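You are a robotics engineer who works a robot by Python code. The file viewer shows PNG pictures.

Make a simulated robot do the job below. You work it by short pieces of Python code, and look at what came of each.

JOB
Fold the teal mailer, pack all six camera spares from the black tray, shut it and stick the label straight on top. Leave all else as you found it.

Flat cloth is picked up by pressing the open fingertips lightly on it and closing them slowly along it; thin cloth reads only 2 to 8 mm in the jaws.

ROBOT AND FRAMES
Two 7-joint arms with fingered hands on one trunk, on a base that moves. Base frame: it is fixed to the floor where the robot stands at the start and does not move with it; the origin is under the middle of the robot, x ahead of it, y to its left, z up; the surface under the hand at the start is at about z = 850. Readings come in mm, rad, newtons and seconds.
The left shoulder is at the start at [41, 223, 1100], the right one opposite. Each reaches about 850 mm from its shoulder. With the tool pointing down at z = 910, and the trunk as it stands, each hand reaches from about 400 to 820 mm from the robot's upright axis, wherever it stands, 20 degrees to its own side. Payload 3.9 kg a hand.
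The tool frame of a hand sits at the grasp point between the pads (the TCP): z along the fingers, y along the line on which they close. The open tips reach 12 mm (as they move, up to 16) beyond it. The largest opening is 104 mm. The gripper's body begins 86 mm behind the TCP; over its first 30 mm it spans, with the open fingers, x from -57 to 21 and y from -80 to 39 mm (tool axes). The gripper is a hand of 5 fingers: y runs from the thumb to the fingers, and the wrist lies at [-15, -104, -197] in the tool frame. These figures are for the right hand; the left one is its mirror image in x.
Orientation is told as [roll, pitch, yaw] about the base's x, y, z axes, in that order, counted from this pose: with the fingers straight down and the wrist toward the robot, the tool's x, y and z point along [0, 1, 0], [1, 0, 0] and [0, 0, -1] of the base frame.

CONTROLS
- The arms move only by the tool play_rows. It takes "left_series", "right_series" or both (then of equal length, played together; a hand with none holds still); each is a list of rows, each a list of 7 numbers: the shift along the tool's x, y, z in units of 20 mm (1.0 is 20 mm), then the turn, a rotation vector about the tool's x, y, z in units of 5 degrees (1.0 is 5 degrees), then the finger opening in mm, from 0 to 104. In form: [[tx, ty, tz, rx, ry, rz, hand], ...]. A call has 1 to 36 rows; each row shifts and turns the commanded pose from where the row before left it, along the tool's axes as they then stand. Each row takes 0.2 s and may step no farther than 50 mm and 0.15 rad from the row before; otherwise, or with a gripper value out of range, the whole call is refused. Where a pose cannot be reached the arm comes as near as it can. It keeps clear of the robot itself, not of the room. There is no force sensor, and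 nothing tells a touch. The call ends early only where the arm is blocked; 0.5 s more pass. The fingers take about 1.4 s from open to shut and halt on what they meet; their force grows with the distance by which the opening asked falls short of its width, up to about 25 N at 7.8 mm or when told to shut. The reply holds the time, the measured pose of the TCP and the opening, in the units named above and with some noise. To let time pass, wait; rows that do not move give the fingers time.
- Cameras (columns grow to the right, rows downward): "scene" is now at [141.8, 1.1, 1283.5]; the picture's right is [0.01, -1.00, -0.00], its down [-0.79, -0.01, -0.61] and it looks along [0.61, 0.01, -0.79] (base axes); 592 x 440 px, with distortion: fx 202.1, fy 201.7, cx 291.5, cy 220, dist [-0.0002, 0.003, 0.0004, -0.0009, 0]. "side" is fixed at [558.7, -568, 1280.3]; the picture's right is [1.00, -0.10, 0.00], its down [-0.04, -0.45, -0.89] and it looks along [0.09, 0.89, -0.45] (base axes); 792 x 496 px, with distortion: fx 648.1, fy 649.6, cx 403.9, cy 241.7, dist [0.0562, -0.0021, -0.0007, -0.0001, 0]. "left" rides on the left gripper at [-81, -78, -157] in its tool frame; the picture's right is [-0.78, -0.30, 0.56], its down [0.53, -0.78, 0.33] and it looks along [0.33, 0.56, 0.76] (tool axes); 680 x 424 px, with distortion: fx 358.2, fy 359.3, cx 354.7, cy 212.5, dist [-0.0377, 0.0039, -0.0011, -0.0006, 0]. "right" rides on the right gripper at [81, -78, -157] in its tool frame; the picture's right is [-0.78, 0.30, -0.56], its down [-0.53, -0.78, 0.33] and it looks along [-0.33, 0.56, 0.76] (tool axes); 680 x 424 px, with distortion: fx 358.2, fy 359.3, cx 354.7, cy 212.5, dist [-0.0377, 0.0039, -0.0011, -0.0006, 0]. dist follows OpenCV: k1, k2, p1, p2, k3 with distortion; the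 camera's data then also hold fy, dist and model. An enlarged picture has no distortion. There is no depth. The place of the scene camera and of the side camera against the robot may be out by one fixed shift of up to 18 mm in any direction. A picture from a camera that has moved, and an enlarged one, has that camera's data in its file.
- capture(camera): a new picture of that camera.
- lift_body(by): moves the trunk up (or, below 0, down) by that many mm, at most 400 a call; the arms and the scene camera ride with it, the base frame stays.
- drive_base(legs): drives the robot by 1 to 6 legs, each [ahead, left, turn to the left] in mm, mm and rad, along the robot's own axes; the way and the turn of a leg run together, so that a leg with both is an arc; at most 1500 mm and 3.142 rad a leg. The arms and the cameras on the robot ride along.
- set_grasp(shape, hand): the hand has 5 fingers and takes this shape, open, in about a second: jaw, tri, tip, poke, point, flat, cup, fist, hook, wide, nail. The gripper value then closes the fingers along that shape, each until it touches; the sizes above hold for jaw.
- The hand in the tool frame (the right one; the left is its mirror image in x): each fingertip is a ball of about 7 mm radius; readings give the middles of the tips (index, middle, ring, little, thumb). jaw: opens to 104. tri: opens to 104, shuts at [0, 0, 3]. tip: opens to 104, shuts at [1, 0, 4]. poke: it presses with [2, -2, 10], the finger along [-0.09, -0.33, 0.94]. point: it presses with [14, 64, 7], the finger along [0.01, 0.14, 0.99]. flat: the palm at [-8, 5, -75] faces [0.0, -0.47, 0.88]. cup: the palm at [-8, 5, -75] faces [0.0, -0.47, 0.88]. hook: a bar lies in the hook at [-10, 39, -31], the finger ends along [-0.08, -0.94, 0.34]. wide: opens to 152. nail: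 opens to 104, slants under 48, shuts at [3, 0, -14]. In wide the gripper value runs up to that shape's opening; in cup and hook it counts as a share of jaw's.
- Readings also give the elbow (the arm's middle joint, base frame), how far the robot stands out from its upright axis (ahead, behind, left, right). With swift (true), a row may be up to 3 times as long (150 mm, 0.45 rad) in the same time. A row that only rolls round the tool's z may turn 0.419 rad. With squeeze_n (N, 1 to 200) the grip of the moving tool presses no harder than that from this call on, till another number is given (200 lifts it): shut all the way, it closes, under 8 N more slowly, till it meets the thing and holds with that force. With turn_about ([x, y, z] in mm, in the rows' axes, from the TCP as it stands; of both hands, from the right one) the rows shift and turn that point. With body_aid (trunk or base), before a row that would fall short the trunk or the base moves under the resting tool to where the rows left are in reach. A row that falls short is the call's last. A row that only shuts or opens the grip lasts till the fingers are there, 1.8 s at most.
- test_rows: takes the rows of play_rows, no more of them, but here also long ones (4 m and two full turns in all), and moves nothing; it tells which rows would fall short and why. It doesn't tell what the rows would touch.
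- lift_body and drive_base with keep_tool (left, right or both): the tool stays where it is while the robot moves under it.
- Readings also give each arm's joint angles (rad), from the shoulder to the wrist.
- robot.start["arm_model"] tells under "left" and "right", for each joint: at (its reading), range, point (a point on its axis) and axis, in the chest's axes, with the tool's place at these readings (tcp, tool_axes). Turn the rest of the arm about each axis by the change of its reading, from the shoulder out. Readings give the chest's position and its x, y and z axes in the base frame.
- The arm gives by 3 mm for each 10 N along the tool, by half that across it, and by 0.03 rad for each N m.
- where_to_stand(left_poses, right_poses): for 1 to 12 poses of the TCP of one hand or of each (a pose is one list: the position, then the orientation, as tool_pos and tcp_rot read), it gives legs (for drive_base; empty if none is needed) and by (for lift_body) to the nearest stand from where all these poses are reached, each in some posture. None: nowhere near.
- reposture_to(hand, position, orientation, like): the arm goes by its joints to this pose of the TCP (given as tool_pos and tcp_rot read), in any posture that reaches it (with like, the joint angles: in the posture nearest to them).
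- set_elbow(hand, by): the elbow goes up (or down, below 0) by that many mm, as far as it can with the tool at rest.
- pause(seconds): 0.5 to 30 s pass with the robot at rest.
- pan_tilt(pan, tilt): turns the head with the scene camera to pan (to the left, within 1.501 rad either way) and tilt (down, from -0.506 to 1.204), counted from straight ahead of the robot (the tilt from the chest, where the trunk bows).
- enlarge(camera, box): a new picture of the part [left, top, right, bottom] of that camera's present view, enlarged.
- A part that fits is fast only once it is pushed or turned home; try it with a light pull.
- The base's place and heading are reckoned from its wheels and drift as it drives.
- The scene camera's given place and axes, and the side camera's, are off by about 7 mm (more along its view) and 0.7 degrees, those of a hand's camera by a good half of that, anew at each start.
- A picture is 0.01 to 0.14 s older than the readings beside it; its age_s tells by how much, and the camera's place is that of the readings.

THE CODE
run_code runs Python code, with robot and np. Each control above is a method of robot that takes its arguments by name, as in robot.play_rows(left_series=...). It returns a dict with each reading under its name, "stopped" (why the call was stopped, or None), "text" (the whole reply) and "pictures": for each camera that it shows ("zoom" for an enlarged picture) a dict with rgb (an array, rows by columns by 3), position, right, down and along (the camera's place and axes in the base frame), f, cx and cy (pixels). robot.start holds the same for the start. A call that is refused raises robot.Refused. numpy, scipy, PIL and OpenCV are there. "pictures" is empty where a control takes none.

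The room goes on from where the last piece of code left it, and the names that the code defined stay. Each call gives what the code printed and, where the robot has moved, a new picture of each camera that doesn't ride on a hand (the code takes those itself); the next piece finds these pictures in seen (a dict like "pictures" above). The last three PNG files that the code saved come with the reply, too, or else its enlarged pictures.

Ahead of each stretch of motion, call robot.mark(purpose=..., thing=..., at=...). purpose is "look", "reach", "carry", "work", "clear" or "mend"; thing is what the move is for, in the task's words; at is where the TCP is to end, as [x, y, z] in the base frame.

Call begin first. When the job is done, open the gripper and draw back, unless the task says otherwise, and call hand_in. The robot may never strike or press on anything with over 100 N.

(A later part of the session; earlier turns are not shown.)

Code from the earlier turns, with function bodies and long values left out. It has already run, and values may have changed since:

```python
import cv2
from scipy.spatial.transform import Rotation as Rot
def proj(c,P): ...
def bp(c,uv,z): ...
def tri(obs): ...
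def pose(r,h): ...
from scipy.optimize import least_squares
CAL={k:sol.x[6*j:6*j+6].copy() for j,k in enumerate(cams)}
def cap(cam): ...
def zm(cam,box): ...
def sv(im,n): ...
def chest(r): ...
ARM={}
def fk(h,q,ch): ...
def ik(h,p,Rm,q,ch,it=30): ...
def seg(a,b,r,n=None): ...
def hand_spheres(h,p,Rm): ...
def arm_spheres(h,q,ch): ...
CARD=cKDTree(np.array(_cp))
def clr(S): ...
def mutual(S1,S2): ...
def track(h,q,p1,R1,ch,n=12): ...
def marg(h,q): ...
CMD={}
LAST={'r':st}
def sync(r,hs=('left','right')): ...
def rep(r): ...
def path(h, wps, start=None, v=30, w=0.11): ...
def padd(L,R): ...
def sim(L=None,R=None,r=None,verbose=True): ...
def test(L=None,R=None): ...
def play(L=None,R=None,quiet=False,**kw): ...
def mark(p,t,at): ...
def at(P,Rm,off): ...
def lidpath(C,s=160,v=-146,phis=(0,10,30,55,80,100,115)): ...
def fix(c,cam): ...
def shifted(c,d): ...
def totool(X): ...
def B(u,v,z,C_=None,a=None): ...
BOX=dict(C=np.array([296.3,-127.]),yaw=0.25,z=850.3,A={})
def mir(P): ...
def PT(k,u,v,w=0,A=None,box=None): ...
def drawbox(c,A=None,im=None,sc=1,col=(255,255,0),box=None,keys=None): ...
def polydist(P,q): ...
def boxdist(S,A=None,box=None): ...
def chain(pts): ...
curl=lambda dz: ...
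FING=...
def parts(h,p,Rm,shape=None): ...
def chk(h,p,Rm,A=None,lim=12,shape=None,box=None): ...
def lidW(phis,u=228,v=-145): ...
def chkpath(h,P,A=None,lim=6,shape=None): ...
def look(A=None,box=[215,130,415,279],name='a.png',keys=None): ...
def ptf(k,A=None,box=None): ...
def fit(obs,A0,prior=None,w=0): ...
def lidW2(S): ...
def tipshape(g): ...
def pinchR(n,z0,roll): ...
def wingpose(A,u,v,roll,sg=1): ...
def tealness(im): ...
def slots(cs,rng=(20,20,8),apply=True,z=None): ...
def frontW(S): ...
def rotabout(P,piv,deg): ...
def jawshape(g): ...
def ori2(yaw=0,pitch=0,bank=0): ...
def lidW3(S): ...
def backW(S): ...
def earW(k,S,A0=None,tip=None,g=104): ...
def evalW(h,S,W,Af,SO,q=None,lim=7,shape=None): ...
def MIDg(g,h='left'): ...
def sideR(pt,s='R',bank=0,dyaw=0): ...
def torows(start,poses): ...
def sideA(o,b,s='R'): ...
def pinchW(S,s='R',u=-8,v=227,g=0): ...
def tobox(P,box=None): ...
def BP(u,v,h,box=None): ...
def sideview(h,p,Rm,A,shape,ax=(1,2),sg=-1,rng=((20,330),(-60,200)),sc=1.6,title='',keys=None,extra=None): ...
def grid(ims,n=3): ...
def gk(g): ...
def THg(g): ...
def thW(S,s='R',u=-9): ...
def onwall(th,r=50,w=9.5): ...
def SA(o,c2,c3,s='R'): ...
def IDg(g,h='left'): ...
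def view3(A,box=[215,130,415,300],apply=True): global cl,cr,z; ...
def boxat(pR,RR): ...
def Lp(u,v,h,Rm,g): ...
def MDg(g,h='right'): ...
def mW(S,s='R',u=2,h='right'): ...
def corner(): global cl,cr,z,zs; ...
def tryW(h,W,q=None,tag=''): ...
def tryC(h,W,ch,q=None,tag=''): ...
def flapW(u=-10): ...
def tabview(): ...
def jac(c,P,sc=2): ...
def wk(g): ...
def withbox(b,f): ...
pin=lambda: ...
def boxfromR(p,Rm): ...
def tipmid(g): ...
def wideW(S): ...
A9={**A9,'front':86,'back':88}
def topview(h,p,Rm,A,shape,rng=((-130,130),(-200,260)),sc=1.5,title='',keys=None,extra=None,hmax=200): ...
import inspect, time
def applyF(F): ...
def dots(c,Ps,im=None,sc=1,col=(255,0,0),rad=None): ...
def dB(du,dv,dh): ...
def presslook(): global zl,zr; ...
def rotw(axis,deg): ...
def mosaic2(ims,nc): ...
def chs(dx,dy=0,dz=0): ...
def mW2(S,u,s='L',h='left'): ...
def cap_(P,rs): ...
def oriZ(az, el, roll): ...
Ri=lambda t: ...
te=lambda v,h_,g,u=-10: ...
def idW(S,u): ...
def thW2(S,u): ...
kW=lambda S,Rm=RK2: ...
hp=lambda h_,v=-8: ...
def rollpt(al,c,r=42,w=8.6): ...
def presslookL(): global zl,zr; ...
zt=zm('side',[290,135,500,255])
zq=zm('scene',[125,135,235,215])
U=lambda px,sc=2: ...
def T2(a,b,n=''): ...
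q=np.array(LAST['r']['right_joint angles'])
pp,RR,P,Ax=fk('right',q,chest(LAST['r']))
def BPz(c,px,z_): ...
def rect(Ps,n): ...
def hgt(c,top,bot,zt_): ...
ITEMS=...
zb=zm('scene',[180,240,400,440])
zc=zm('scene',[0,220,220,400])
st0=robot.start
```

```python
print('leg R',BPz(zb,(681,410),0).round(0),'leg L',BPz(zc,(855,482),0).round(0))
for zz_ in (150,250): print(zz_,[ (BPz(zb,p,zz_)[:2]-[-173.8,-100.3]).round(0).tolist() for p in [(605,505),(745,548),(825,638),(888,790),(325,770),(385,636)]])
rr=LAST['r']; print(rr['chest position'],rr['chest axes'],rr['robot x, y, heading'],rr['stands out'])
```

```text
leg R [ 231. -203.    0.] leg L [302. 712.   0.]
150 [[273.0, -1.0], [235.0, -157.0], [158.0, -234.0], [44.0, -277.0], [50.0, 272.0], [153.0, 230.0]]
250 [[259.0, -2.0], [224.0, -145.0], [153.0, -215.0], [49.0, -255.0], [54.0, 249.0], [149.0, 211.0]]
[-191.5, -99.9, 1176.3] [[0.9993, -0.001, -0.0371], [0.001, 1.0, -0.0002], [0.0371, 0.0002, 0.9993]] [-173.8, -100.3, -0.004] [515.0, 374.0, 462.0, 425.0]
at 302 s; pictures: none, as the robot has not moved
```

```python
def chAt(x,y,hd,z=1175):
    Rz=Rot.from_euler('z',hd,degrees=True).as_matrix(); tl=np.interp(z,[1104,1175,1277],[0.108,0.038,0.0]); dx=np.interp(z,[1104,1175,1277],[2,-17,-25])
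    return np.array([x,y,z],float)+Rz@[dx,0,0], Rz@Rot.from_euler('y',tl).as_matrix()
print(chAt(-173.8,-100.3,0)[1].round(3),chest(rr)[1].round(3))
YAWS={'lens':[75,95],'grey':[34.5,124.5],'ring':[35,55],'yellow':[50],'green':[37.5,127.5],'blue':[73.7]}
def pickpose(n,yw,dz=0,pt=0,bk=0):
    it=ITEMS[n]; Rm=ori2(yw,pt,bk); return at([*it['c'],866+dz],Rm,[-3,0,3]),Rm
qn=np.array([0.8,0.35,-0.7,1.6,0.8,-1.0,-0.2])
def evalstand(x,y,hd,z,verbose=False):
    ch=chAt(x,y,hd,z); out={}
    Rv=ori2(50,0,0); q0,e=ik('right',np.array([560,180,990.]),Rv,qn,ch,60)
    for n in ITEMS:
        best=None
        for yw in YAWS[n]:
            p,Rm=pickpose(n,yw,70); q,e,wc=track('right',q0,p,Rm,ch,5); p,Rm=pickpose(n,yw); q,e,wc2=track('right',q,p,Rm,ch,2)
            sc=min(wc,wc2,60)-e*10-max(0,0.3-q[3])*100
            if best is None or sc>best[0]: best=(sc,yw,min(wc,wc2),round(e),round(q[3],2),round(marg('right',q).min(),2),q)
        out[n]=best
    return min(b[0] for b in out.values()),out
import itertools
t0=time.time(); RES=[]
for hd,y,z in itertools.product((35,50,65,80),(50,120,190,260),(1175,1270)):
    s,o=evalstand(10,y,hd,z); RES.append((s,hd,y,z,o))
for s,hd,y,z,o in sorted(RES,key=lambda t:-t[0])[:12]: print(round(s),hd,y,z,{n:tuple(float(v) for v in b[1:5]) for n,b in o.items()})
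print(time.time()-t0)
```

```text
[[ 0.999  0.     0.038]
 [ 0.     1.     0.   ]
 [-0.038  0.     0.999]] [[ 0.999  0.001  0.037]
 [-0.001  1.     0.   ]
 [-0.037 -0.     0.999]]
-8 35 260 1175 {'lens': (95.0, 4.0, 0.0, 1.61), 'grey': (124.5, 88.0, 0.0, 0.73), 'ring': (35.0, 88.0, 0.0, 0.86), 'yellow': (50.0, 14.0, 0.0, 0.46), 'green': (37.5, 29.0, 0.0, 0.98), 'blue': (73.7, -8.0, 0.0, 1.44)}
-8 50 190 1175 {'lens': (95.0, 4.0, 0.0, 1.68), 'grey': (124.5, 92.0, 0.0, 0.91), 'ring': (35.0, 88.0, 0.0, 1.02), 'yellow': (50.0, 65.0, 0.0, 0.67), 'green': (37.5, 42.0, 0.0, 1.02), 'blue': (73.7, -8.0, 0.0, 1.48)}
-8 50 260 1175 {'lens': (95.0, 4.0, 0.0, 1.85), 'grey': (124.5, 92.0, 0.0, 1.16), 'ring': (35.0, 88.0, 0.0, 1.25), 'yellow': (50.0, 66.0, 0.0, 1.04), 'green': (37.5, 42.0, 0.0, 1.35), 'blue': (73.7, -8.0, 0.0, 1.71)}
-8 65 120 1175 {'lens': (95.0, 4.0, 0.0, 1.71), 'grey': (124.5, 92.0, 0.0, 1.0), 'ring': (35.0, 88.0, 0.0, 1.1), 'yellow': (50.0, 77.0, 0.0, 0.76), 'green': (37.5, 42.0, 0.0, 1.04), 'blue': (73.7, -8.0, 0.0, 1.5)}
-8 80 190 1175 {'lens': (95.0, 4.0, 0.0, 2.06), 'grey': (124.5, 92.0, 0.0, 1.45), 'ring': (55.0, 94.0, 0.0, 1.44), 'yellow': (50.0, 77.0, 0.0, 1.37), 'green': (37.5, 42.0, 0.0, 1.62), 'blue': (73.7, -8.0, 0.0, 1.94)}
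-8 80 120 1270 {'lens': (95.0, 4.0, 0.0, 1.73), 'grey': (124.5, 92.0, 0.0, 1.07), 'ring': (35.0, 88.0, 0.0, 1.15), 'yellow': (50.0, 77.0, 0.0, 0.89), 'green': (37.5, 42.0, 0.0, 1.16), 'blue': (73.7, -8.0, 0.0, 1.55)}
-8 50 260 1270 {'lens': (95.0, 4.0, 0.0, 1.67), 'grey': (124.5, 92.0, 0.0, 0.92), 'ring': (35.0, 88.0, 0.0, 1.03), 'yellow': (50.0, 38.0, 0.0, 0.77), 'green': (37.5, 34.0, 0.0, 1.14), 'blue': (73.7, -8.0, 0.0, 1.52)}
-8 65 190 1270 {'lens': (95.0, 4.0, 0.0, 1.72), 'grey': (124.5, 92.0, 0.0, 1.03), 'ring': (35.0, 88.0, 0.0, 1.13), 'yellow': (50.0, 71.0, 0.0, 0.87), 'green': (37.5, 42.0, 0.0, 1.16), 'blue': (73.7, -8.0, 0.0, 1.56)}
-8 65 120 1270 {'lens': (95.0, 4.0, 0.0, 1.53), 'grey': (124.5, 92.0, 0.0, 0.72), 'ring': (35.0, 88.0, 0.0, 0.85), 'yellow': (50.0, 15.0, 0.0, 0.21), 'green': (37.5, 26.0, 0.0, 0.76), 'blue': (73.7, -8.0, 0.0, 1.3)}
-8 65 260 1270 {'lens': (95.0, 4.0, 0.0, 1.86), 'grey': (124.5, 92.0, 0.0, 1.23), 'ring': (35.0, 88.0, 0.0, 1.31), 'yellow': (50.0, 58.0, 0.0, 1.15), 'green': (37.5, 42.0, 0.0, 1.44), 'blue': (73.7, -8.0, 0.0, 1.75)}
-8 65 190 1175 {'lens': (95.0, 4.0, 0.0, 1.9), 'grey': (124.5, 92.0, 0.0, 1.25), 'ring': (35.0, 88.0, 0.0, 1.33), 'yellow': (50.0, 77.0, 0.0, 1.12), 'green': (37.5, 42.0, 0.0, 1.37), 'blue': (73.7, -8.0, 0.0, 1.74)}
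-8 80 50 1175 {'lens': (95.0, 4.0, 0.0, 1.71), 'grey': (124.5, 92.0, 0.0, 1.02), 'ring': (35.0, 88.0, 0.0, 1.11), 'yellow': (50.0, 77.0, 0.0, 0.76), 'green': (37.5, 42.0, 0.0, 1.01), 'blue': (73.7, -8.0, 0.0, 1.48)}
12.343549013137817
at 302 s; pictures: none, as the robot has not moved
```

```python
NB={'C':np.array([500.,-100.]),'yaw':-5.,'z':850.8,'A':BOX['A']}
STAND=(0,160,57)
for z_ in (1175,1260):
    chS=chAt(*STAND,z_)
    q0,e=ik('right',np.array([540,200,990.]),ori2(55,0,0),qn,chS,60); print('z',z_,'hover',q0.round(2),round(e),fk('right',q0,chS)[2][3].round(0))
    for yw in (-5,40,85,130,175):
        W=[]
        for (u,v,h_) in ((-10,130,110),(-10,40,100),(-10,40,14),(-10,-45,100),(-10,-45,14)):
            W.append((BP(u,v,h_,NB),ori2(yw,0,0)))
        q=tryC('right',W,chS,q0,'place yaw %d'%yw); S_=arm_spheres('right',q,chS); print('     elbow',fk('right',q,chS)[2][3].round(0),q.round(2),{k:round(v[0]) for k,v in boxdist(S_,A9,NB).items() if v[0]<40})
```

```text
z 1175 hover [-0.32  1.03  0.79  2.29  1.15 -1.55  0.32] 0 [ 417. -136. 1021.]
place yaw -5 25/0.01(3)/c112/t47 8/0.01(3)/c193/t49 0/0.06(3)/c255/t59 0/0.15(3)/c264/t120 0/0.22(3)/c267/t74
     elbow [  97. -170.  959.] [-0.82  0.05  1.43  2.29  0.82 -1.32  0.2 ] {'front': 38, 'eBR': 27, 'eFR': 28, 'oR': 20, 'sR': 15, 'iR': 15}
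place yaw 40 0/0.07(3)/c123/t28 0/0.22(3)/c251/t28 0/0.29(3)/c267/t0 0/0.27(5)/c267/t47 0/0.40(5)/c267/t42
     elbow [ 150. -159.  931.] [-0.67  0.17  1.62  2.02  1.29 -1.61 -0.75] {'back': 38, 'lid': 34, 'eBR': 35, 'eFR': 39, 'oR': 34, 'sR': 29, 'iR': 29}
place yaw 85 0/0.16(5)/c135/t48 0/0.04(5)/c267/t49 0/0.16(5)/c267/t21 0/0.03(5)/c267/t82 0/0.14(5)/c267/t51
     elbow [ 208. -200.  969.] [-0.77  0.4   1.53  1.74  1.57 -1.87 -1.38] {'back': 35, 'lid': 31, 'oR': 39, 'sR': 35, 'iR': 35, 'wR': 8}
place yaw 130 0/0.02(5)/c146/t101 0/0.02(5)/c267/t136 0/0.16(5)/c267/t74 14/0.01(0)/c267/t159 0/0.07(0)/c267/t74
     elbow [ 263. -245. 1062.] [-1.08  0.67  1.29  1.6   1.8  -1.9  -2.  ] {'lid': -29, 'tuck': -27, 'wR': -43}
place yaw 175 0/0.01(5)/c157/t170 38/0.01(0)/c253/t160 0/0.01(0)/c267/t74 78/0.01(0)/c267/t156 16/0.01(0)/c267/t71
     elbow [ 310. -240. 1088.] [-1.14  0.83  1.18  1.67  1.65 -2.   -2.57] {'lid': -44, 'tuck': -47, 'wR': -25}
z 1260 hover [-0.61  1.02  0.66  2.24  0.99 -1.21  0.34] 0 [ 391. -172. 1119.]
place yaw -5 8/0.01(3)/c112/t141 0/0.06(3)/c176/t160 0/0.21(0)/c248/t74 0/0.05(0)/c264/t160 0/0.17(0)/c301/t74
     elbow [  81. -193. 1072.] [-0.98  0.06  1.11  2.14  0.66 -0.97  0.34] {'front': 38, 'eBR': 27, 'eFR': 28, 'oR': 20, 'sR': 15, 'iR': 15}
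place yaw 40 0/0.14(3)/c123/t170 0/0.05(0)/c251/t160 0/0.15(0)/c301/t74 0/0.02(0)/c301/t160 0/0.14(0)/c301/t74
     elbow [ 114. -215. 1085.] [-1.01  0.18  1.21  1.88  1.42 -1.04 -0.8 ] {'back': 38, 'lid': 34, 'eBR': 35, 'eFR': 39, 'oR': 34, 'sR': 29, 'iR': 29}
place yaw 85 0/0.17(0)/c135/t170 0/0.10(0)/c280/t160 0/0.20(0)/c301/t74 0/0.03(0)/c301/t160 0/0.14(0)/c301/t74
     elbow [ 192. -236. 1100.] [-1.01  0.43  1.19  1.61  1.71 -1.44 -1.55] {'back': 35, 'lid': 31, 'oR': 39, 'sR': 35, 'iR': 35, 'wR': 12}
place yaw 130 0/0.23(0)/c146/t170 0/0.13(0)/c271/t160 0/0.22(0)/c301/t74 0/0.02(0)/c301/t160 0/0.14(0)/c301/t74
     elbow [ 269. -239. 1124.] [-1.01  0.68  1.05  1.46  1.71 -1.74 -2.13] {'lid': -29, 'tuck': -27, 'wR': -42}
place yaw 175 0/0.11(5)/c157/t170 0/0.03(5)/c254/t160 0/0.17(0)/c301/t74 20/0.01(0)/c301/t157 0/0.08(0)/c301/t74
     elbow [ 319. -234. 1154.] [-1.07  0.86  0.89  1.53  1.55 -1.86 -2.65] {'lid': -46, 'tuck': -48, 'wR': -25}
at 302 s; pictures: none, as the robot has not moved
```

```python
def cyc(ch,NB,pl_yaw,q0=None,items=('yellow','green','blue','lens')):
    Y={'yellow':(50,0),'green':(37.5,0),'blue':(73.7,8),'lens':(125,0),'grey':(124.5,0),'ring':(35,0)}
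    q,e=ik('right',np.array([560,200,960.]),ori2(50,0,0),qn if q0 is None else q0,ch,60)
    mm=9; mc=999; me=0; ml=999; log=[]
    for n in items:
        yw,bk=Y[n]; pk=pickpose(n,yw,0,0,bk); up=pickpose(n,yw,40,0,bk); via=(np.array([590,260,965.]),ori2((yw+pl_yaw)/2,0,bk))
        Rp_=ori2(pl_yaw,0,bk)
        W=[via,up,pk,up,via,(BP(-15,110,105,NB),Rp_),(BP(-5,-40,90,NB),Rp_),(BP(-5,-40,15,NB),Rp_),(BP(-15,110,105,NB),Rp_)]
        for i,(p,Rm) in enumerate(W):
            q,e,wc=track('right',q,p,Rm,ch,3); S_=arm_spheres('right',q,ch); nb=len(hand_spheres('right',p,Rm))
            c=clr(S_[:-nb])[0]; l=min(v[0] for k,v in boxdist(S_,A9,NB).items() if k in('lid','tuck','wL','wR'))
            m=marg('right',q); mm=min(mm,m.min()); mc=min(mc,c); me=max(me,e); ml=min(ml,l); log.append((n,i,round(e),m.argmin(),round(m.min(),2),c,round(l)))
    return round(mm,2),mc,round(me),round(ml),log
t0=time.time(); RES=[]
for hd,y,z_ in itertools.product((30,40,50),(190,250,310),(1200,)):
    for bc,by in (((540,-70),-10),((610,-50),-10)):
        nb={'C':np.array(bc,float),'yaw':by,'z':850.8,'A':BOX['A']}
        o=cyc(chAt(15,y,hd,z_),nb,by+90,items=('yellow','green')); RES.append((o[:4],hd,y,z_,bc)); print(hd,y,z_,bc,'margin,card,err,lid',o[:4],min(o[4],key=lambda t:t[4]))
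print(time.time()-t0)
```

```text
30 190 1200 (540, -70) margin,card,err,lid (np.float64(0.07), -30, 32, 2) ('yellow', 1, 27, np.int64(3), np.float64(0.07), 22, 244)
30 190 1200 (610, -50) margin,card,err,lid (np.float64(0.07), -42, 32, 4) ('yellow', 1, 27, np.int64(3), np.float64(0.07), 22, 277)
30 250 1200 (540, -70) margin,card,err,lid (np.float64(0.01), -41, 170, -37) ('yellow', 4, 106, np.int64(3), np.float64(0.01), 87, 146)
30 250 1200 (610, -50) margin,card,err,lid (np.float64(0.01), -41, 157, -32) ('yellow', 4, 106, np.int64(3), np.float64(0.01), 87, 126)
30 310 1200 (540, -70) margin,card,err,lid (np.float64(0.02), 3, 0, 5) ('green', 7, 0, np.int64(4), np.float64(0.02), 264, 10)
30 310 1200 (610, -50) margin,card,err,lid (np.float64(0.17), 3, 0, 7) ('green', 6, 0, np.int64(4), np.float64(0.17), 264, 34)
40 190 1200 (540, -70) margin,card,err,lid (np.float64(0.09), -2, 10, -1) ('yellow', 1, 6, np.int64(3), np.float64(0.09), 1, 246)
40 190 1200 (610, -50) margin,card,err,lid (np.float64(0.09), -2, 10, -1) ('yellow', 1, 6, np.int64(3), np.float64(0.09), 1, 275)
40 250 1200 (540, -70) margin,card,err,lid (np.float64(0.01), 40, 164, 2) ('yellow', 1, 131, np.int64(1), np.float64(0.01), 183, 205)
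40 250 1200 (610, -50) margin,card,err,lid (np.float64(0.01), 40, 164, 2) ('yellow', 1, 131, np.int64(1), np.float64(0.01), 183, 238)
40 310 1200 (540, -70) margin,card,err,lid (np.float64(0.09), 42, 0, 6) ('green', 7, 0, np.int64(4), np.float64(0.09), 228, 10)
40 310 1200 (610, -50) margin,card,err,lid (np.float64(0.03), 42, 0, 7) ('green', 7, 0, np.int64(4), np.float64(0.03), 228, 10)
50 190 1200 (540, -70) margin,card,err,lid (np.float64(0.22), 50, 0, 0) ('green', 6, 0, np.int64(1), np.float64(0.22), 270, 34)
50 190 1200 (610, -50) margin,card,err,lid (np.float64(0.29), 50, 0, 0) ('yellow', 6, 0, np.int64(5), np.float64(0.29), 270, 34)
50 250 1200 (540, -70) margin,card,err,lid (np.float64(0.17), 58, 0, 4) ('yellow', 6, 0, np.int64(5), np.float64(0.17), 228, 34)
50 250 1200 (610, -50) margin,card,err,lid (np.float64(0.17), 58, 0, 4) ('green', 7, 0, np.int64(4), np.float64(0.17), 228, 10)
50 310 1200 (540, -70) margin,card,err,lid (np.float64(0.08), 44, 0, 8) ('yellow', 6, 0, np.int64(5), np.float64(0.08), 194, 34)
50 310 1200 (610, -50) margin,card,err,lid (np.float64(0.14), 44, 0, 8) ('yellow', 6, 0, np.int64(5), np.float64(0.14), 194, 34)
14.955989122390747
at 302 s; pictures: none, as the robot has not moved
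```

```python
import inspect, time
cs=cap('scene'); sd=cap('side'); cl=cap('left'); cr=cap('right')
sv(cv2.resize(cs['rgb'],None,fx=2,fy=2,interpolation=cv2.INTER_CUBIC),'a.png')
sv(cv2.resize(sd['rgb'],None,fx=2,fy=2,interpolation=cv2.INTER_CUBIC),'b.png')
z=zm('scene',[195,130,395,300]); sv(drawbox(z,A9,sc=2),'c.png')
rep(LAST['r'])
```

```text
t 302.0 stopped None
  left [277.4 -60.2 872.5] err [ 1.6 -1.1  2.5] [-0.3 -0.3 -0. ] g 12.2 q [1.22, 0.6, -1.35, 1.73, -1.75, 1.04, 2.88] clr (153, 490, 83)
  right [232.5 -78.8 923.5] err [-2.3  0.9 11.2] [ 1.  -1.2  0.2] g 0.0 q [0.4, 0.44, -0.7, 2.22, 0.51, -0.97, 0.22] clr (407, 558, 125)
at 302 s; pictures: a.png, b.png, c.png
```

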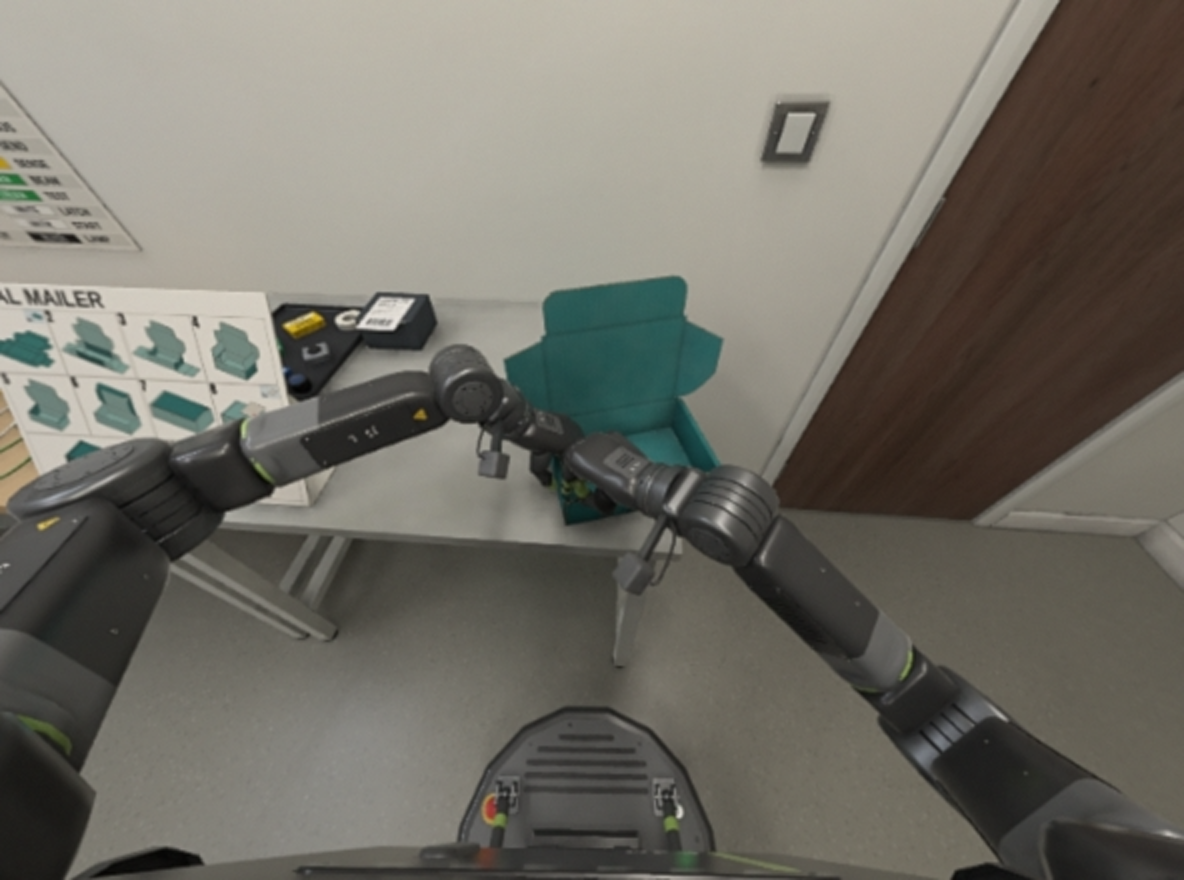

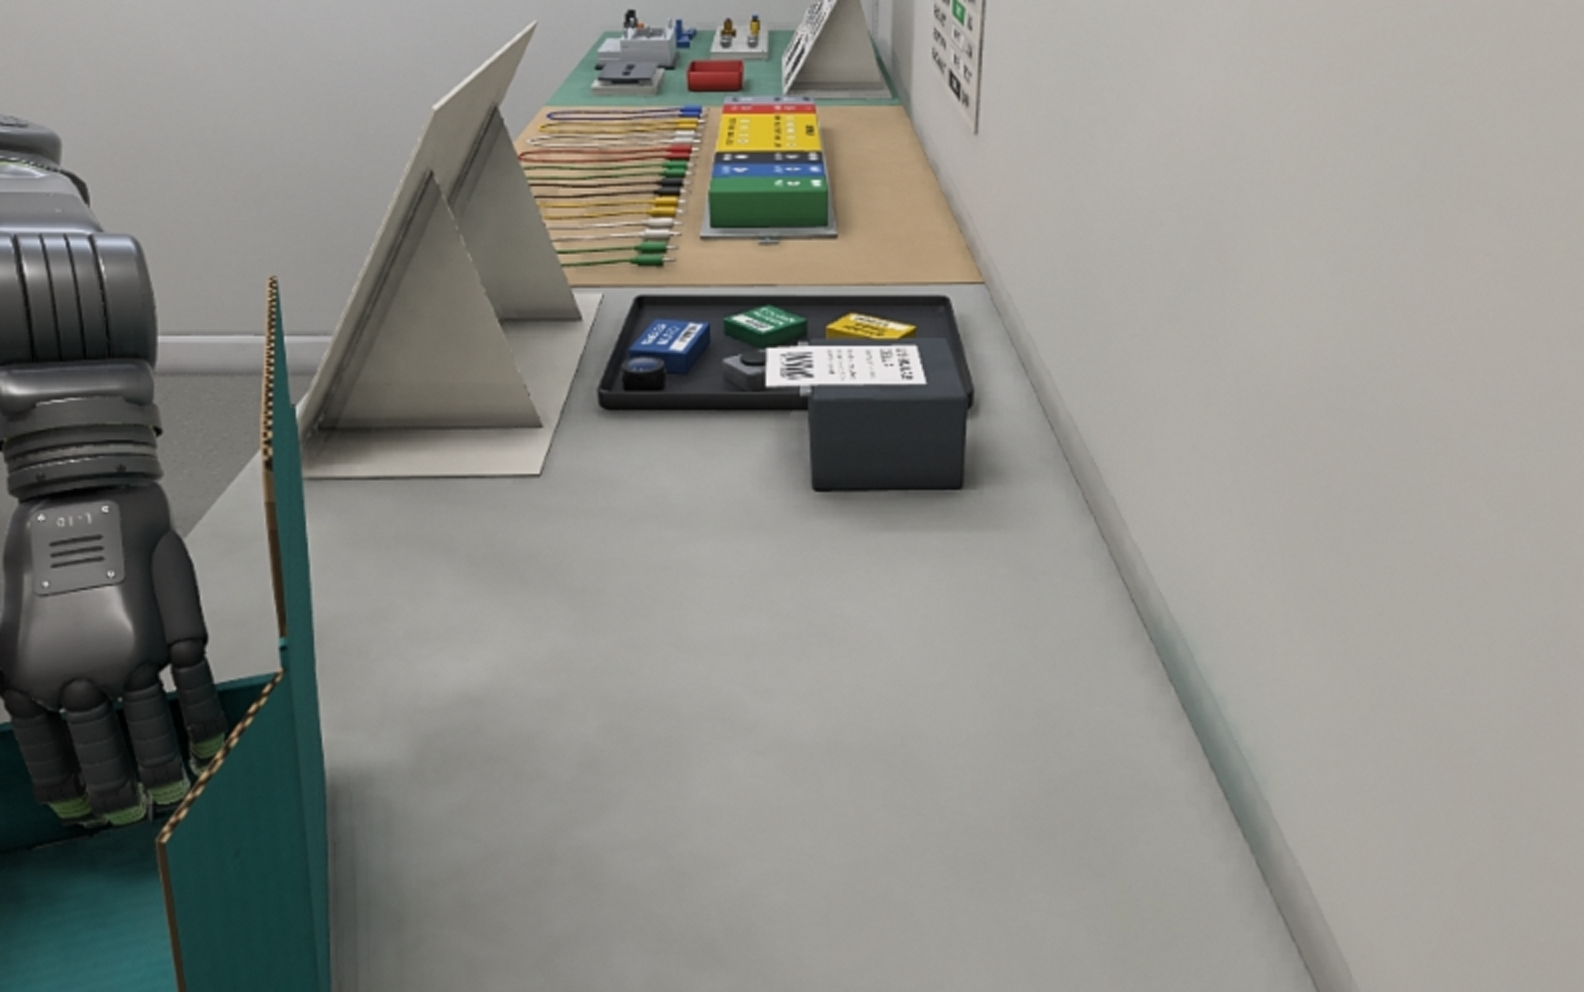

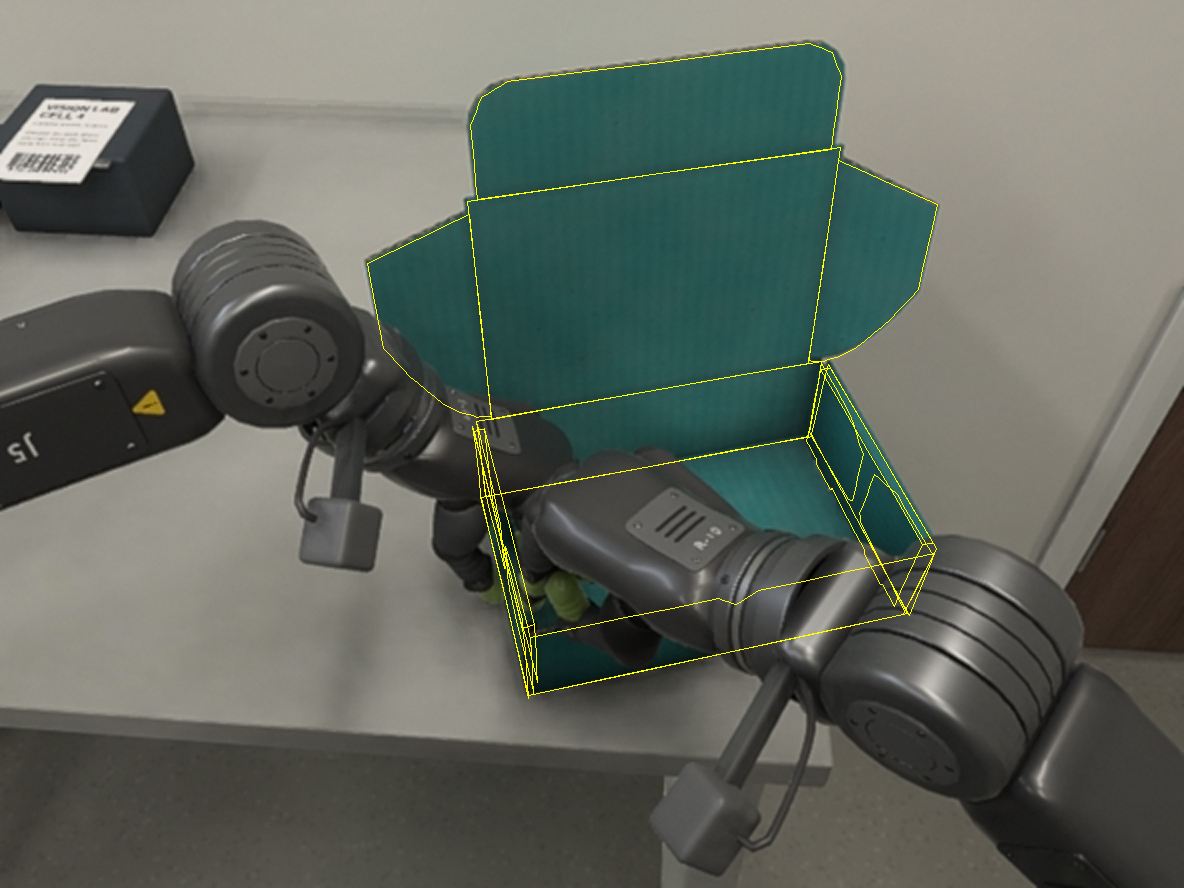

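```python
r=LAST['r']; print(r['text'][:1500])
pL,RL=CMD['left'][0],CMD['left'][1]
pLm,RLm=pose(r,'left')
offL=tobox(pLm)[0]; print(offL)
qL=np.array(r['left_joint angles'])
def leftAt(NB,dz=0):
    return BP(offL[0],offL[1],offL[2]+dz,NB), Rot.from_euler('z',NB['yaw']-BOX['yaw'],degrees=True).as_matrix()@RL
for ax in [(-50,-10),(-40,0),(-60,-30)]:
  for C,yw in [((540,-70),-10),((520,-80),-5),((530,-60),0),((500,-90),-10)]:
    NB={**BOX,'C':np.array(C,float),'yaw':yw}
    ch=chAt(ax[0],ax[1],0,1176)
    d=np.array([ax[0]+173.8,ax[1]+100.3,0])
    q,e=ik('left',pLm+d+[0,0,8],RL,qL,ch)
    p1,R1=leftAt(NB,8)
    q,e,wc=track('left',q,p1,R1,ch,10)
    print(ax,C,yw,'err',round(e),'marg',marg('left',q).round(2).tolist(),'card',wc,'elbow',fk('left',q,ch)[2][3].round(0))
```

```text
clock: 302.0
left_tool_pos: [277.4, -60.2, 872.5]
left_tcp_rot: [0.004, 0.063, -1.32]
left_grip_width: 12.2
left_shape: jaw
left_fingertips: [[-6.9, 9.3, 1.7], [11.3, 9.5, 1.6], [26.7, 11.1, -1.2], [41.8, 10.7, -13.1], [-0.2, -8.6, 1.9]]
left_joint angles: [1.216, 0.599, -1.353, 1.73, -1.747, 1.045, 2.876]
left_elbow: [111.4, 290.3, 1072.6]
right_tool_pos: [232.5, -78.8, 923.5]
right_tcp_rot: [0.076, -0.514, 0.794]
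right_grip_width: 0.0
right_shape: poke
right_fingertips: [[1.5, 0.8, 2.7], [-8.9, -2.5, -46.6], [-25.5, -7.2, -54.8], [-36.7, -8.7, -61.6], [5.6, -3.3, -41.2]]
right_joint angles: [0.401, 0.438, -0.695, 2.22, 0.513, -0.974, 0.223]
right_elbow: [-27.1, -450.7, 898.0]
right joints allow a turn about the tool's z of: [1.047, -5.236]
trunk travel left (down, up): [-289.0, 102.0]
robot x, y, heading: [-173.8, -100.3, -0.004]
stands out: [515.0, 374.0, 462.0, 425.0]
chest position: [-191.5, -99.9, 1176.3]
chest axes: [[0.9993, -0.001, -0.0371], [0.001, 1.0, -0.0002], [0.0371, 0.0002, 0.9993]]
head pan, tilt: [0.009, 0.801]
[-13.629 110.903  21.7  ]
(-50, -10) (540, -70) -10 err 0 marg [1.59, 0.51, 1.31, 0.51, 1.5, 0.61, 1.26] card -5 elbow [ 292.  230. 1107.]
(-50, -10) (520, -80) -5 err 0 marg [1.65, 0.67, 1.29, 0.89, 1.45, 0.71, 0.97] card -3 elbow [ 281.  280. 1090.]
(-50, -10) (530, -60) 0 err 0 marg [1.66, 0.74, 1.29, 0.97, 1.43, 0.75, 0.88] card -8 elbow [ 274.  303. 1088.]
(-50, -10) (500, -90) -10 err 0 marg [1.64, 0.65, 1.29, 0.89, 1.47, 0.68, 1.03] card 0 elbow [ 282.  274. 1090.]
(-40, 0) (540, -70) -10 err 0 marg [1.61, 0.55, 1.3, 0.62, 1.49, 0.63, 1.19] card -15 elbow [ 300.  251. 1101.]
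(-40, 0) (520, -80) -5 err 0 marg [1.65, 0.68, 1.28, 0.95, 1.44, 0.73, 0.92] card -13 elbow [ 290.  293. 1088.]
(-40, 0) (530, -60) 0 err 0 marg [1.67, 0.75, 1.29, 1.03, 1.42, 0.77, 0.83] card -19 elbow [ 283.  316. 1086.]
(-40, 0) (500, -90) -10 err 0 marg [1.65, 0.65, 1.28, 0.95, 1.45, 0.7, 0.98] card -11 elbow [ 291.  286. 1088.]
(-60, -30) (540, -70) -10 err 0 marg [1.57, 0.48, 1.32, 0.38, 1.51, 0.57, 1.36] card 12 elbow [ 283.  201. 1113.]
(-60, -30) (520, -80) -5 err 0 marg [1.64, 0.67, 1.3, 0.83, 1.47, 0.69, 1.04] card 13 elbow [ 271.  263. 1093.]
(-60, -30) (530, -60) 0 err 0 marg [1.65, 0.74, 1.3, 0.91, 1.45, 0.73, 0.95] card 6 elbow [ 264.  285. 1090.]
(-60, -30) (500, -90) -10 err 0 marg [1.64, 0.66, 1.29, 0.84, 1.48, 0.66, 1.09] card 16 elbow [ 272.  257. 1093.]
at 302 s; pictures: none, as the robot has not moved
```

```python
chP=chAt(15,190,50,1200)
for C,yw in [((540,-70),-10),((500,-100),-5),((500,-70),-10),((480,-80),-10),((500,-60),-20),((470,-60),-20),((520,-90),-20),((500,-90),-30),((480,-80),-35)]:
    NB={**BOX,'C':np.array(C,float),'yaw':yw}
    out=[]
    for dy in (90,60,30):
        o=cyc(chP,NB,yw+dy,items=('yellow','blue')); out.append((yw+dy,o[:4]))
    print(C,yw,out)
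print(qn, ARM['right']['rng'].round(2).tolist())
```

```text
(540, -70) -10 [(80, (np.float64(0.04), 57, 0, -15)), (50, (np.float64(0.12), 57, 0, 16)), (20, (np.float64(0.01), 58, 66, 30))]
(500, -100) -5 [(85, (np.float64(0.11), 57, 0, -15)), (55, (np.float64(0.07), 57, 0, 16)), (25, (np.float64(0.02), 57, 0, 30))]
(500, -70) -10 [(80, (np.float64(0.15), 57, 0, -15)), (50, (np.float64(0.04), 57, 0, 16)), (20, (np.float64(0.01), 58, 66, 30))]
(480, -80) -10 [(80, (np.float64(0.15), 57, 0, -15)), (50, (np.float64(0.01), 57, 0, 16)), (20, (np.float64(0.01), 58, 66, 26))]
(500, -60) -20 [(70, (np.float64(0.14), 57, 0, -17)), (40, (np.float64(0.14), 57, 0, 15)), (10, (np.float64(0.01), 59, 66, 30))]
(470, -60) -20 [(70, (np.float64(0.05), 57, 0, -17)), (40, (np.float64(0.05), 57, 0, 16)), (10, (np.float64(0.01), 59, 66, 13))]
(520, -90) -20 [(70, (np.float64(0.17), 57, 0, -15)), (40, (np.float64(0.05), 57, 0, 16)), (10, (np.float64(0.01), 59, 66, 30))]
(500, -90) -30 [(60, (np.float64(0.27), 57, 0, -29)), (30, (np.float64(0.19), 57, 0, 16)), (0, (np.float64(0.01), 59, 66, 30))]
(480, -80) -35 [(55, (np.float64(0.26), 57, 0, -31)), (25, (np.float64(0.12), 57, 0, 16)), (-5, (np.float64(0.01), 59, 66, 30))]
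[ 0.8   0.35 -0.7   1.6   0.8  -1.   -0.2 ] [[-1.15, 2.97], [-0.4, 2.57], [-2.57, 2.57], [0.03, 2.51], [-2.86, 2.86], [-2.01, 2.01], [-3.0, 3.0]]
at 302 s; pictures: none, as the robot has not moved
```

```python
np.set_printoptions(suppress=True,linewidth=200)
print(list(FING))
for k in FING:
    print(k)
    for n,S in FING[k].items(): print('  ',n,len(S),S[[0,len(S)//3,2*len(S)//3,-1]].round(0).tolist())
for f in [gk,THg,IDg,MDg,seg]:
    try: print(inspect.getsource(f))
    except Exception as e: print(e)
print(robot.start['right_fingertips'] if 'right_fingertips' in robot.start else list(robot.start))
```

```text
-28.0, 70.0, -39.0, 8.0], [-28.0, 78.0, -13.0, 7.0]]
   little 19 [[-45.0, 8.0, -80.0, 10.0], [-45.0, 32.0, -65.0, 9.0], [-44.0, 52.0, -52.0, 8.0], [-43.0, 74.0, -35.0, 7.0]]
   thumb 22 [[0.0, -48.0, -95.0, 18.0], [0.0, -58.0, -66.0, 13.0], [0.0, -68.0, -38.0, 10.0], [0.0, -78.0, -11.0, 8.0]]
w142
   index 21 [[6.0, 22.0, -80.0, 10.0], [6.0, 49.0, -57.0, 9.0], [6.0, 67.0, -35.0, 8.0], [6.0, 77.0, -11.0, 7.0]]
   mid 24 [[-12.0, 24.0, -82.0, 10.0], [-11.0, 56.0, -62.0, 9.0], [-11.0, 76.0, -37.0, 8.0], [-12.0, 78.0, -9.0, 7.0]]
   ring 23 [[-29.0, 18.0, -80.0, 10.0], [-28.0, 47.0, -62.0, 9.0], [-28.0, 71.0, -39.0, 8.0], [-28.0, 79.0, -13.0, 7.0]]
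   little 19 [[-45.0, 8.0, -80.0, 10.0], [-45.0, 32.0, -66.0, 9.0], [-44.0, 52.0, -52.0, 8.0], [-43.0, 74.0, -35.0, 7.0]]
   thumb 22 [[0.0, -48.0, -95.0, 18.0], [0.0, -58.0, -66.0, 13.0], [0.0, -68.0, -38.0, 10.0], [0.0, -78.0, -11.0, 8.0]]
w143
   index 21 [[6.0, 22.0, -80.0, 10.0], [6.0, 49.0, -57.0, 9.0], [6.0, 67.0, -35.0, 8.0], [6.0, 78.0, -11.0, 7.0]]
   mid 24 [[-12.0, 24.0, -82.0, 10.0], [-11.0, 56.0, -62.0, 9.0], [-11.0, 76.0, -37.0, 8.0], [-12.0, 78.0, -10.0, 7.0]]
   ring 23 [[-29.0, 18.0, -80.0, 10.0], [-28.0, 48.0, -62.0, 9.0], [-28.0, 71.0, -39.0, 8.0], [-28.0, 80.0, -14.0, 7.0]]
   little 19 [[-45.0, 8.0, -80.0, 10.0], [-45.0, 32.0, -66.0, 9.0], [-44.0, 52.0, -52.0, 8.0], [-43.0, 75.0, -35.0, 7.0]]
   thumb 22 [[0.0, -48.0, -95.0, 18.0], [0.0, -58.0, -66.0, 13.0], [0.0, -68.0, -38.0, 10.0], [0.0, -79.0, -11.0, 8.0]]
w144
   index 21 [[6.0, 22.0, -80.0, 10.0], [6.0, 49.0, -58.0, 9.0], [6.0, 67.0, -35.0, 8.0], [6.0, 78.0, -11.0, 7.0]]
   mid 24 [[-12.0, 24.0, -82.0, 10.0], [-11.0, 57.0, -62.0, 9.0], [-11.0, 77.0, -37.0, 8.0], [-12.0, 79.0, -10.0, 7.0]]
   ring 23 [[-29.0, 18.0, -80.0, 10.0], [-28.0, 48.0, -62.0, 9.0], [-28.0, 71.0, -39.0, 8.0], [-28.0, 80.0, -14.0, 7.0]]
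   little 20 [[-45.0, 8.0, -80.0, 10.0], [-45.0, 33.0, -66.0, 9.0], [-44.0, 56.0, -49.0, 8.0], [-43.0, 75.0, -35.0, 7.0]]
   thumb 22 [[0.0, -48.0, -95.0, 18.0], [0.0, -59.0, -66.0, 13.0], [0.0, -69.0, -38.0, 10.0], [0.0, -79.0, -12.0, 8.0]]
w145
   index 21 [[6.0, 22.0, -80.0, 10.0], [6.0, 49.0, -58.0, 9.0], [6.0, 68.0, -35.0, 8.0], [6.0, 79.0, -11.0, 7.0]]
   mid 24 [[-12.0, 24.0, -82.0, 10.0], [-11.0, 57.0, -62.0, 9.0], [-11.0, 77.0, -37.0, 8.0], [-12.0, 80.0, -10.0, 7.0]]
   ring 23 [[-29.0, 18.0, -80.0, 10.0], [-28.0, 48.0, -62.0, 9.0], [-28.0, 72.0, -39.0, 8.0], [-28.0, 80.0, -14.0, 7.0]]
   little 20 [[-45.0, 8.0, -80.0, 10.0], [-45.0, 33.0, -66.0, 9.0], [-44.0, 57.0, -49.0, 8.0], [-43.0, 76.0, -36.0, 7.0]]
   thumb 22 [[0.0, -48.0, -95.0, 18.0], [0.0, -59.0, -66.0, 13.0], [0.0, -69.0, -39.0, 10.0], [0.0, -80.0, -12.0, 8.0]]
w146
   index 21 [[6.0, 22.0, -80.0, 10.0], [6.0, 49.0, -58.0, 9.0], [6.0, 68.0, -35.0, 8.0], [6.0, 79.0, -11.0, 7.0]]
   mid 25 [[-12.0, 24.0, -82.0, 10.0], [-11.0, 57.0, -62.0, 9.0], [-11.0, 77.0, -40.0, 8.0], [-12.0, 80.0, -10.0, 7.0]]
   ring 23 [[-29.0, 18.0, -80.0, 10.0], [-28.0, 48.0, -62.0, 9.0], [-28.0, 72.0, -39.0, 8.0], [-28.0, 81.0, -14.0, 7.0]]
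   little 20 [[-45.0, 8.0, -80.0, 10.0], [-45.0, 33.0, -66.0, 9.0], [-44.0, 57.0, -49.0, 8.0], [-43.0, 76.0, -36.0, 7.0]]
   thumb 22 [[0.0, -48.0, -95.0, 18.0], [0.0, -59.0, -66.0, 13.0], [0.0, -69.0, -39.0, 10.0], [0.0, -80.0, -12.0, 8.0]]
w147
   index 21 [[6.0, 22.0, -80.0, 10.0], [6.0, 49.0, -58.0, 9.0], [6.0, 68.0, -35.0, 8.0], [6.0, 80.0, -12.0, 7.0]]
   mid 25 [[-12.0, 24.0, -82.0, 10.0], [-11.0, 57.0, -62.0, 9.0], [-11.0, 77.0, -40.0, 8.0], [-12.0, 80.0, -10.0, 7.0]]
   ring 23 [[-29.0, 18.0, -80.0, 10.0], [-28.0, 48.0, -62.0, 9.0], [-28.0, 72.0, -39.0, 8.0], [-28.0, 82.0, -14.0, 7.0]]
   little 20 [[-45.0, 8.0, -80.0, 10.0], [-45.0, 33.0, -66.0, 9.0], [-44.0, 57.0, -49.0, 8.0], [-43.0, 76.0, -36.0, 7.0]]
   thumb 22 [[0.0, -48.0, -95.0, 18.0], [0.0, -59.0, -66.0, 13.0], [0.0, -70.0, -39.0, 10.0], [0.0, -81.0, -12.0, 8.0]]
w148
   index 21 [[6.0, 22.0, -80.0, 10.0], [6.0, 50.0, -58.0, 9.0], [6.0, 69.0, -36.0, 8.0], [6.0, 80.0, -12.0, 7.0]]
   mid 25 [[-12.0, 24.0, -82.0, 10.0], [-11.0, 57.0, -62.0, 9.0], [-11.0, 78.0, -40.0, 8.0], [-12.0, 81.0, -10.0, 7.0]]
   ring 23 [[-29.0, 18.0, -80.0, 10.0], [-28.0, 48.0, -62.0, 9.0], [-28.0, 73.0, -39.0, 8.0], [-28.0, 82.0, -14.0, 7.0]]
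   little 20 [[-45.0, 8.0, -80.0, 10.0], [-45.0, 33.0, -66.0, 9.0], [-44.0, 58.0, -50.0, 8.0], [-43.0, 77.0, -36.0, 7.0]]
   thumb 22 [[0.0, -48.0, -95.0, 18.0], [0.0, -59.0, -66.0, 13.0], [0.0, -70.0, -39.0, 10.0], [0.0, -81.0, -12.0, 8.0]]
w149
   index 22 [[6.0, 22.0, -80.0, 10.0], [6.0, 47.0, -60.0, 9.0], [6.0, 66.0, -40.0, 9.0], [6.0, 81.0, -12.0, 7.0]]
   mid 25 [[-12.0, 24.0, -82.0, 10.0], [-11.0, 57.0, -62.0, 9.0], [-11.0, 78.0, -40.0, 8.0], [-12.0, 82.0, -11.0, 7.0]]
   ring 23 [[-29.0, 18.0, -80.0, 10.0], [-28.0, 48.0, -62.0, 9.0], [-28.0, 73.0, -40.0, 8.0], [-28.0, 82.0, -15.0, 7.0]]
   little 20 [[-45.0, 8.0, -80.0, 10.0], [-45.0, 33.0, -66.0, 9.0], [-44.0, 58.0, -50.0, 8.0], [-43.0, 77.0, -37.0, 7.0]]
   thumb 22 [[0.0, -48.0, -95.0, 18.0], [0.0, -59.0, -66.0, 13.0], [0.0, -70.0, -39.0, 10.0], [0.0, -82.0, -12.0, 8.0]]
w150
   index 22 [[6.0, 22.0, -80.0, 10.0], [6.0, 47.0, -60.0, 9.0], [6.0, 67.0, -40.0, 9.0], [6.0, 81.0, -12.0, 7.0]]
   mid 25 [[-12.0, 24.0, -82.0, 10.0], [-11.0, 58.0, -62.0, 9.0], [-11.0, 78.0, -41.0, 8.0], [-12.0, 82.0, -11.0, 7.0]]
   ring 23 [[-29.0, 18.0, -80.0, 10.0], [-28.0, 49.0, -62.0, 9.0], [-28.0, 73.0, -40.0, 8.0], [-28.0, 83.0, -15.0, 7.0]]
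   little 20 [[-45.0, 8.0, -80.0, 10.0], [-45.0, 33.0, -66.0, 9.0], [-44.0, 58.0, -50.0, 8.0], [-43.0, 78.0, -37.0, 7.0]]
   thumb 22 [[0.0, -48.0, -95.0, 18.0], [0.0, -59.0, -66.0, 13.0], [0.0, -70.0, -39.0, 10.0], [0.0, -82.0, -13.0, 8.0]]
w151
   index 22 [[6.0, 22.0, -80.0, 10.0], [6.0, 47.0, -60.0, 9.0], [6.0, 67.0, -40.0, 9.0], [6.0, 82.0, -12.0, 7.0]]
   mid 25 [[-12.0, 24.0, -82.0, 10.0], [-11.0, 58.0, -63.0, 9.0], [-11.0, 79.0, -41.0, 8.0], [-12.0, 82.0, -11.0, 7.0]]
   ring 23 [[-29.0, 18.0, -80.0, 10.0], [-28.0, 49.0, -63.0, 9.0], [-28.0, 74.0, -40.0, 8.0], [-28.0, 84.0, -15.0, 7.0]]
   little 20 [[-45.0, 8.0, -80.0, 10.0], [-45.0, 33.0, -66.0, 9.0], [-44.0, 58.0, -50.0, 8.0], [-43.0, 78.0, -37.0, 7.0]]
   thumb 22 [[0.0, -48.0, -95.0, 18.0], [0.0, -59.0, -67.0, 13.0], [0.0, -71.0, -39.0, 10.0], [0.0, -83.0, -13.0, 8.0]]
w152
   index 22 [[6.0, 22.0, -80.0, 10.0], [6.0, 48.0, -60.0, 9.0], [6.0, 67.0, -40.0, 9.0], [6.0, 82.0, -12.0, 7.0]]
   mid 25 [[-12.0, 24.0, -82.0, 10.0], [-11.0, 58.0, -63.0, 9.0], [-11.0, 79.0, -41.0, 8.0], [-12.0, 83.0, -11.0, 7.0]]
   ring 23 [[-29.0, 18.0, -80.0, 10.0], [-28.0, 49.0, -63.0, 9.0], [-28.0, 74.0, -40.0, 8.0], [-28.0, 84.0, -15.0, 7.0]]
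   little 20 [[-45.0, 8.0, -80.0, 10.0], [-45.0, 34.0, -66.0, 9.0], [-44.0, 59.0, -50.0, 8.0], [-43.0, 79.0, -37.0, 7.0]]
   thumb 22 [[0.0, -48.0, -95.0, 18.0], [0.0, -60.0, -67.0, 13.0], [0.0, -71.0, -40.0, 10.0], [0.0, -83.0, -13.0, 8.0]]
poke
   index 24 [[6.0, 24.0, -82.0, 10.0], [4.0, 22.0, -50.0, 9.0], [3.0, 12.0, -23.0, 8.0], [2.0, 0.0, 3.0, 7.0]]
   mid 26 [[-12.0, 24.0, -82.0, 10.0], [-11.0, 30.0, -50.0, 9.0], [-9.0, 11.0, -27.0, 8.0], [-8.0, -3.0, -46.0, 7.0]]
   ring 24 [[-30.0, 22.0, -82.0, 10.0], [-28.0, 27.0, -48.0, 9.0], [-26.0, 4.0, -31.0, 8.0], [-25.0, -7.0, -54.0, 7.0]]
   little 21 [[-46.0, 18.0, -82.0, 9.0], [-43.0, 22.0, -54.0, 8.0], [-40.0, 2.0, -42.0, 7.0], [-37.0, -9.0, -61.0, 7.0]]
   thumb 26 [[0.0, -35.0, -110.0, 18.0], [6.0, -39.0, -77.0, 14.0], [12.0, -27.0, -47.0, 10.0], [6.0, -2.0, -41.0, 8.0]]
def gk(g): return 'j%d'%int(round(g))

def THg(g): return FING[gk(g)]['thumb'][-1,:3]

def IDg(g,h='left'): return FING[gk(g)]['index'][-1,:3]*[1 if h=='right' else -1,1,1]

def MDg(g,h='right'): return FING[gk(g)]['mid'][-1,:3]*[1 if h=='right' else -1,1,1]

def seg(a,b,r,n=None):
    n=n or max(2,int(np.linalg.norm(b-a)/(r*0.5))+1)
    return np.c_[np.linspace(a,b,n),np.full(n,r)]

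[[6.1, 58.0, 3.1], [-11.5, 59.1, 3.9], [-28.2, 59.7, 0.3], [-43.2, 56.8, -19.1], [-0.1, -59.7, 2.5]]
at 302 s; pictures: none, as the robot has not moved
```

```python
for g in (0,10,20,30,37,44,54,60,70,80,92,104):
    F=FING[gk(g)]; print(g,[F[k][-1].round(1).tolist() for k in F], 'ymax',round(max((S[:,1]+S[:,3]).max() for S in F.values())), 'thumb ymin(z>-50)',round((lambda S:(S[:,1]-S[:,3])[S[:,2]>-52].min())(F['thumb'])))
zt=zm('side',[290,135,500,255]); sv(zt['rgb'],'a.png')
zs=zm('scene',[100,130,240,220]); sv(zs['rgb'],'b.png')
zc=zm('scene',[0,135,170,265]); sv(zc['rgb'],'c.png')
```

```text
0 [[6.0, 7.0, 4.0, 7.0], [-11.0, 7.0, 4.0, 7.0], [-27.0, 8.0, 0.0, 7.0], [-42.0, 10.0, -12.0, 7.0], [0.0, -8.0, 3.0, 8.0]] ymax 43 thumb ymin(z>-50) -52
10 [[6.0, 12.0, 3.9, 7.0], [-11.0, 12.0, 4.0, 7.0], [-27.1, 13.0, 0.0, 7.0], [-42.1, 14.5, -12.7, 7.0], [0.0, -13.0, 2.9, 8.0]] ymax 46 thumb ymin(z>-50) -53
20 [[6.0, 16.9, 3.8, 7.0], [-11.1, 17.0, 4.0, 7.0], [-27.2, 18.0, 0.0, 7.0], [-42.2, 19.0, -13.3, 7.0], [0.0, -17.9, 2.9, 8.0]] ymax 48 thumb ymin(z>-50) -53
30 [[6.0, 21.9, 3.7, 7.0], [-11.1, 22.0, 4.0, 7.0], [-27.3, 23.0, 0.0, 7.0], [-42.3, 23.6, -14.0, 7.0], [0.0, -22.9, 2.8, 8.0]] ymax 51 thumb ymin(z>-50) -55
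37 [[6.0, 25.3, 3.6, 7.0], [-11.2, 25.5, 4.0, 7.0], [-27.4, 26.5, 0.0, 7.0], [-42.4, 26.7, -14.5, 7.0], [0.0, -26.4, 2.8, 8.0]] ymax 53 thumb ymin(z>-50) -56
44 [[6.0, 28.8, 3.6, 7.0], [-11.2, 29.0, 4.0, 7.0], [-27.4, 30.0, 0.0, 7.0], [-42.4, 29.9, -15.0, 7.0], [0.0, -29.8, 2.7, 8.0]] ymax 55 thumb ymin(z>-50) -57
54 [[6.0, 33.7, 3.5, 7.0], [-11.3, 34.0, 4.0, 7.0], [-27.5, 35.0, 0.0, 7.0], [-42.5, 34.4, -15.6, 7.0], [0.0, -34.8, 2.7, 8.0]] ymax 58 thumb ymin(z>-50) -59
60 [[6.0, 36.7, 3.4, 7.0], [-11.3, 37.0, 4.0, 7.0], [-27.6, 38.0, 0.0, 7.0], [-42.6, 37.1, -16.0, 7.0], [0.0, -37.8, 2.7, 8.0]] ymax 59 thumb ymin(z>-50) -60
70 [[6.0, 41.7, 3.3, 7.0], [-11.3, 42.0, 4.0, 7.0], [-27.7, 43.0, 0.0, 7.0], [-42.7, 41.6, -16.7, 7.0], [0.0, -42.7, 2.6, 8.0]] ymax 62 thumb ymin(z>-50) -61
80 [[6.0, 46.6, 3.2, 7.0], [-11.4, 47.0, 4.0, 7.0], [-27.8, 48.0, 0.0, 7.0], [-42.8, 46.2, -17.4, 7.0], [0.0, -47.7, 2.5, 8.0]] ymax 65 thumb ymin(z>-50) -63
92 [[6.0, 52.6, 3.1, 7.0], [-11.4, 53.0, 4.0, 7.0], [-27.9, 54.0, 0.0, 7.0], [-42.9, 51.6, -18.2, 7.0], [0.0, -53.6, 2.5, 8.0]] ymax 68 thumb ymin(z>-50) -65
104 [[6.0, 58.5, 3.0, 7.0], [-11.5, 59.0, 4.0, 7.0], [-28.0, 60.0, 0.0, 7.0], [-43.0, 57.0, -19.0, 7.0], [0.0, -59.6, 2.4, 8.0]] ymax 71 thumb ymin(z>-50) -68
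at 302 s; pictures: a.png, b.png, c.png
```

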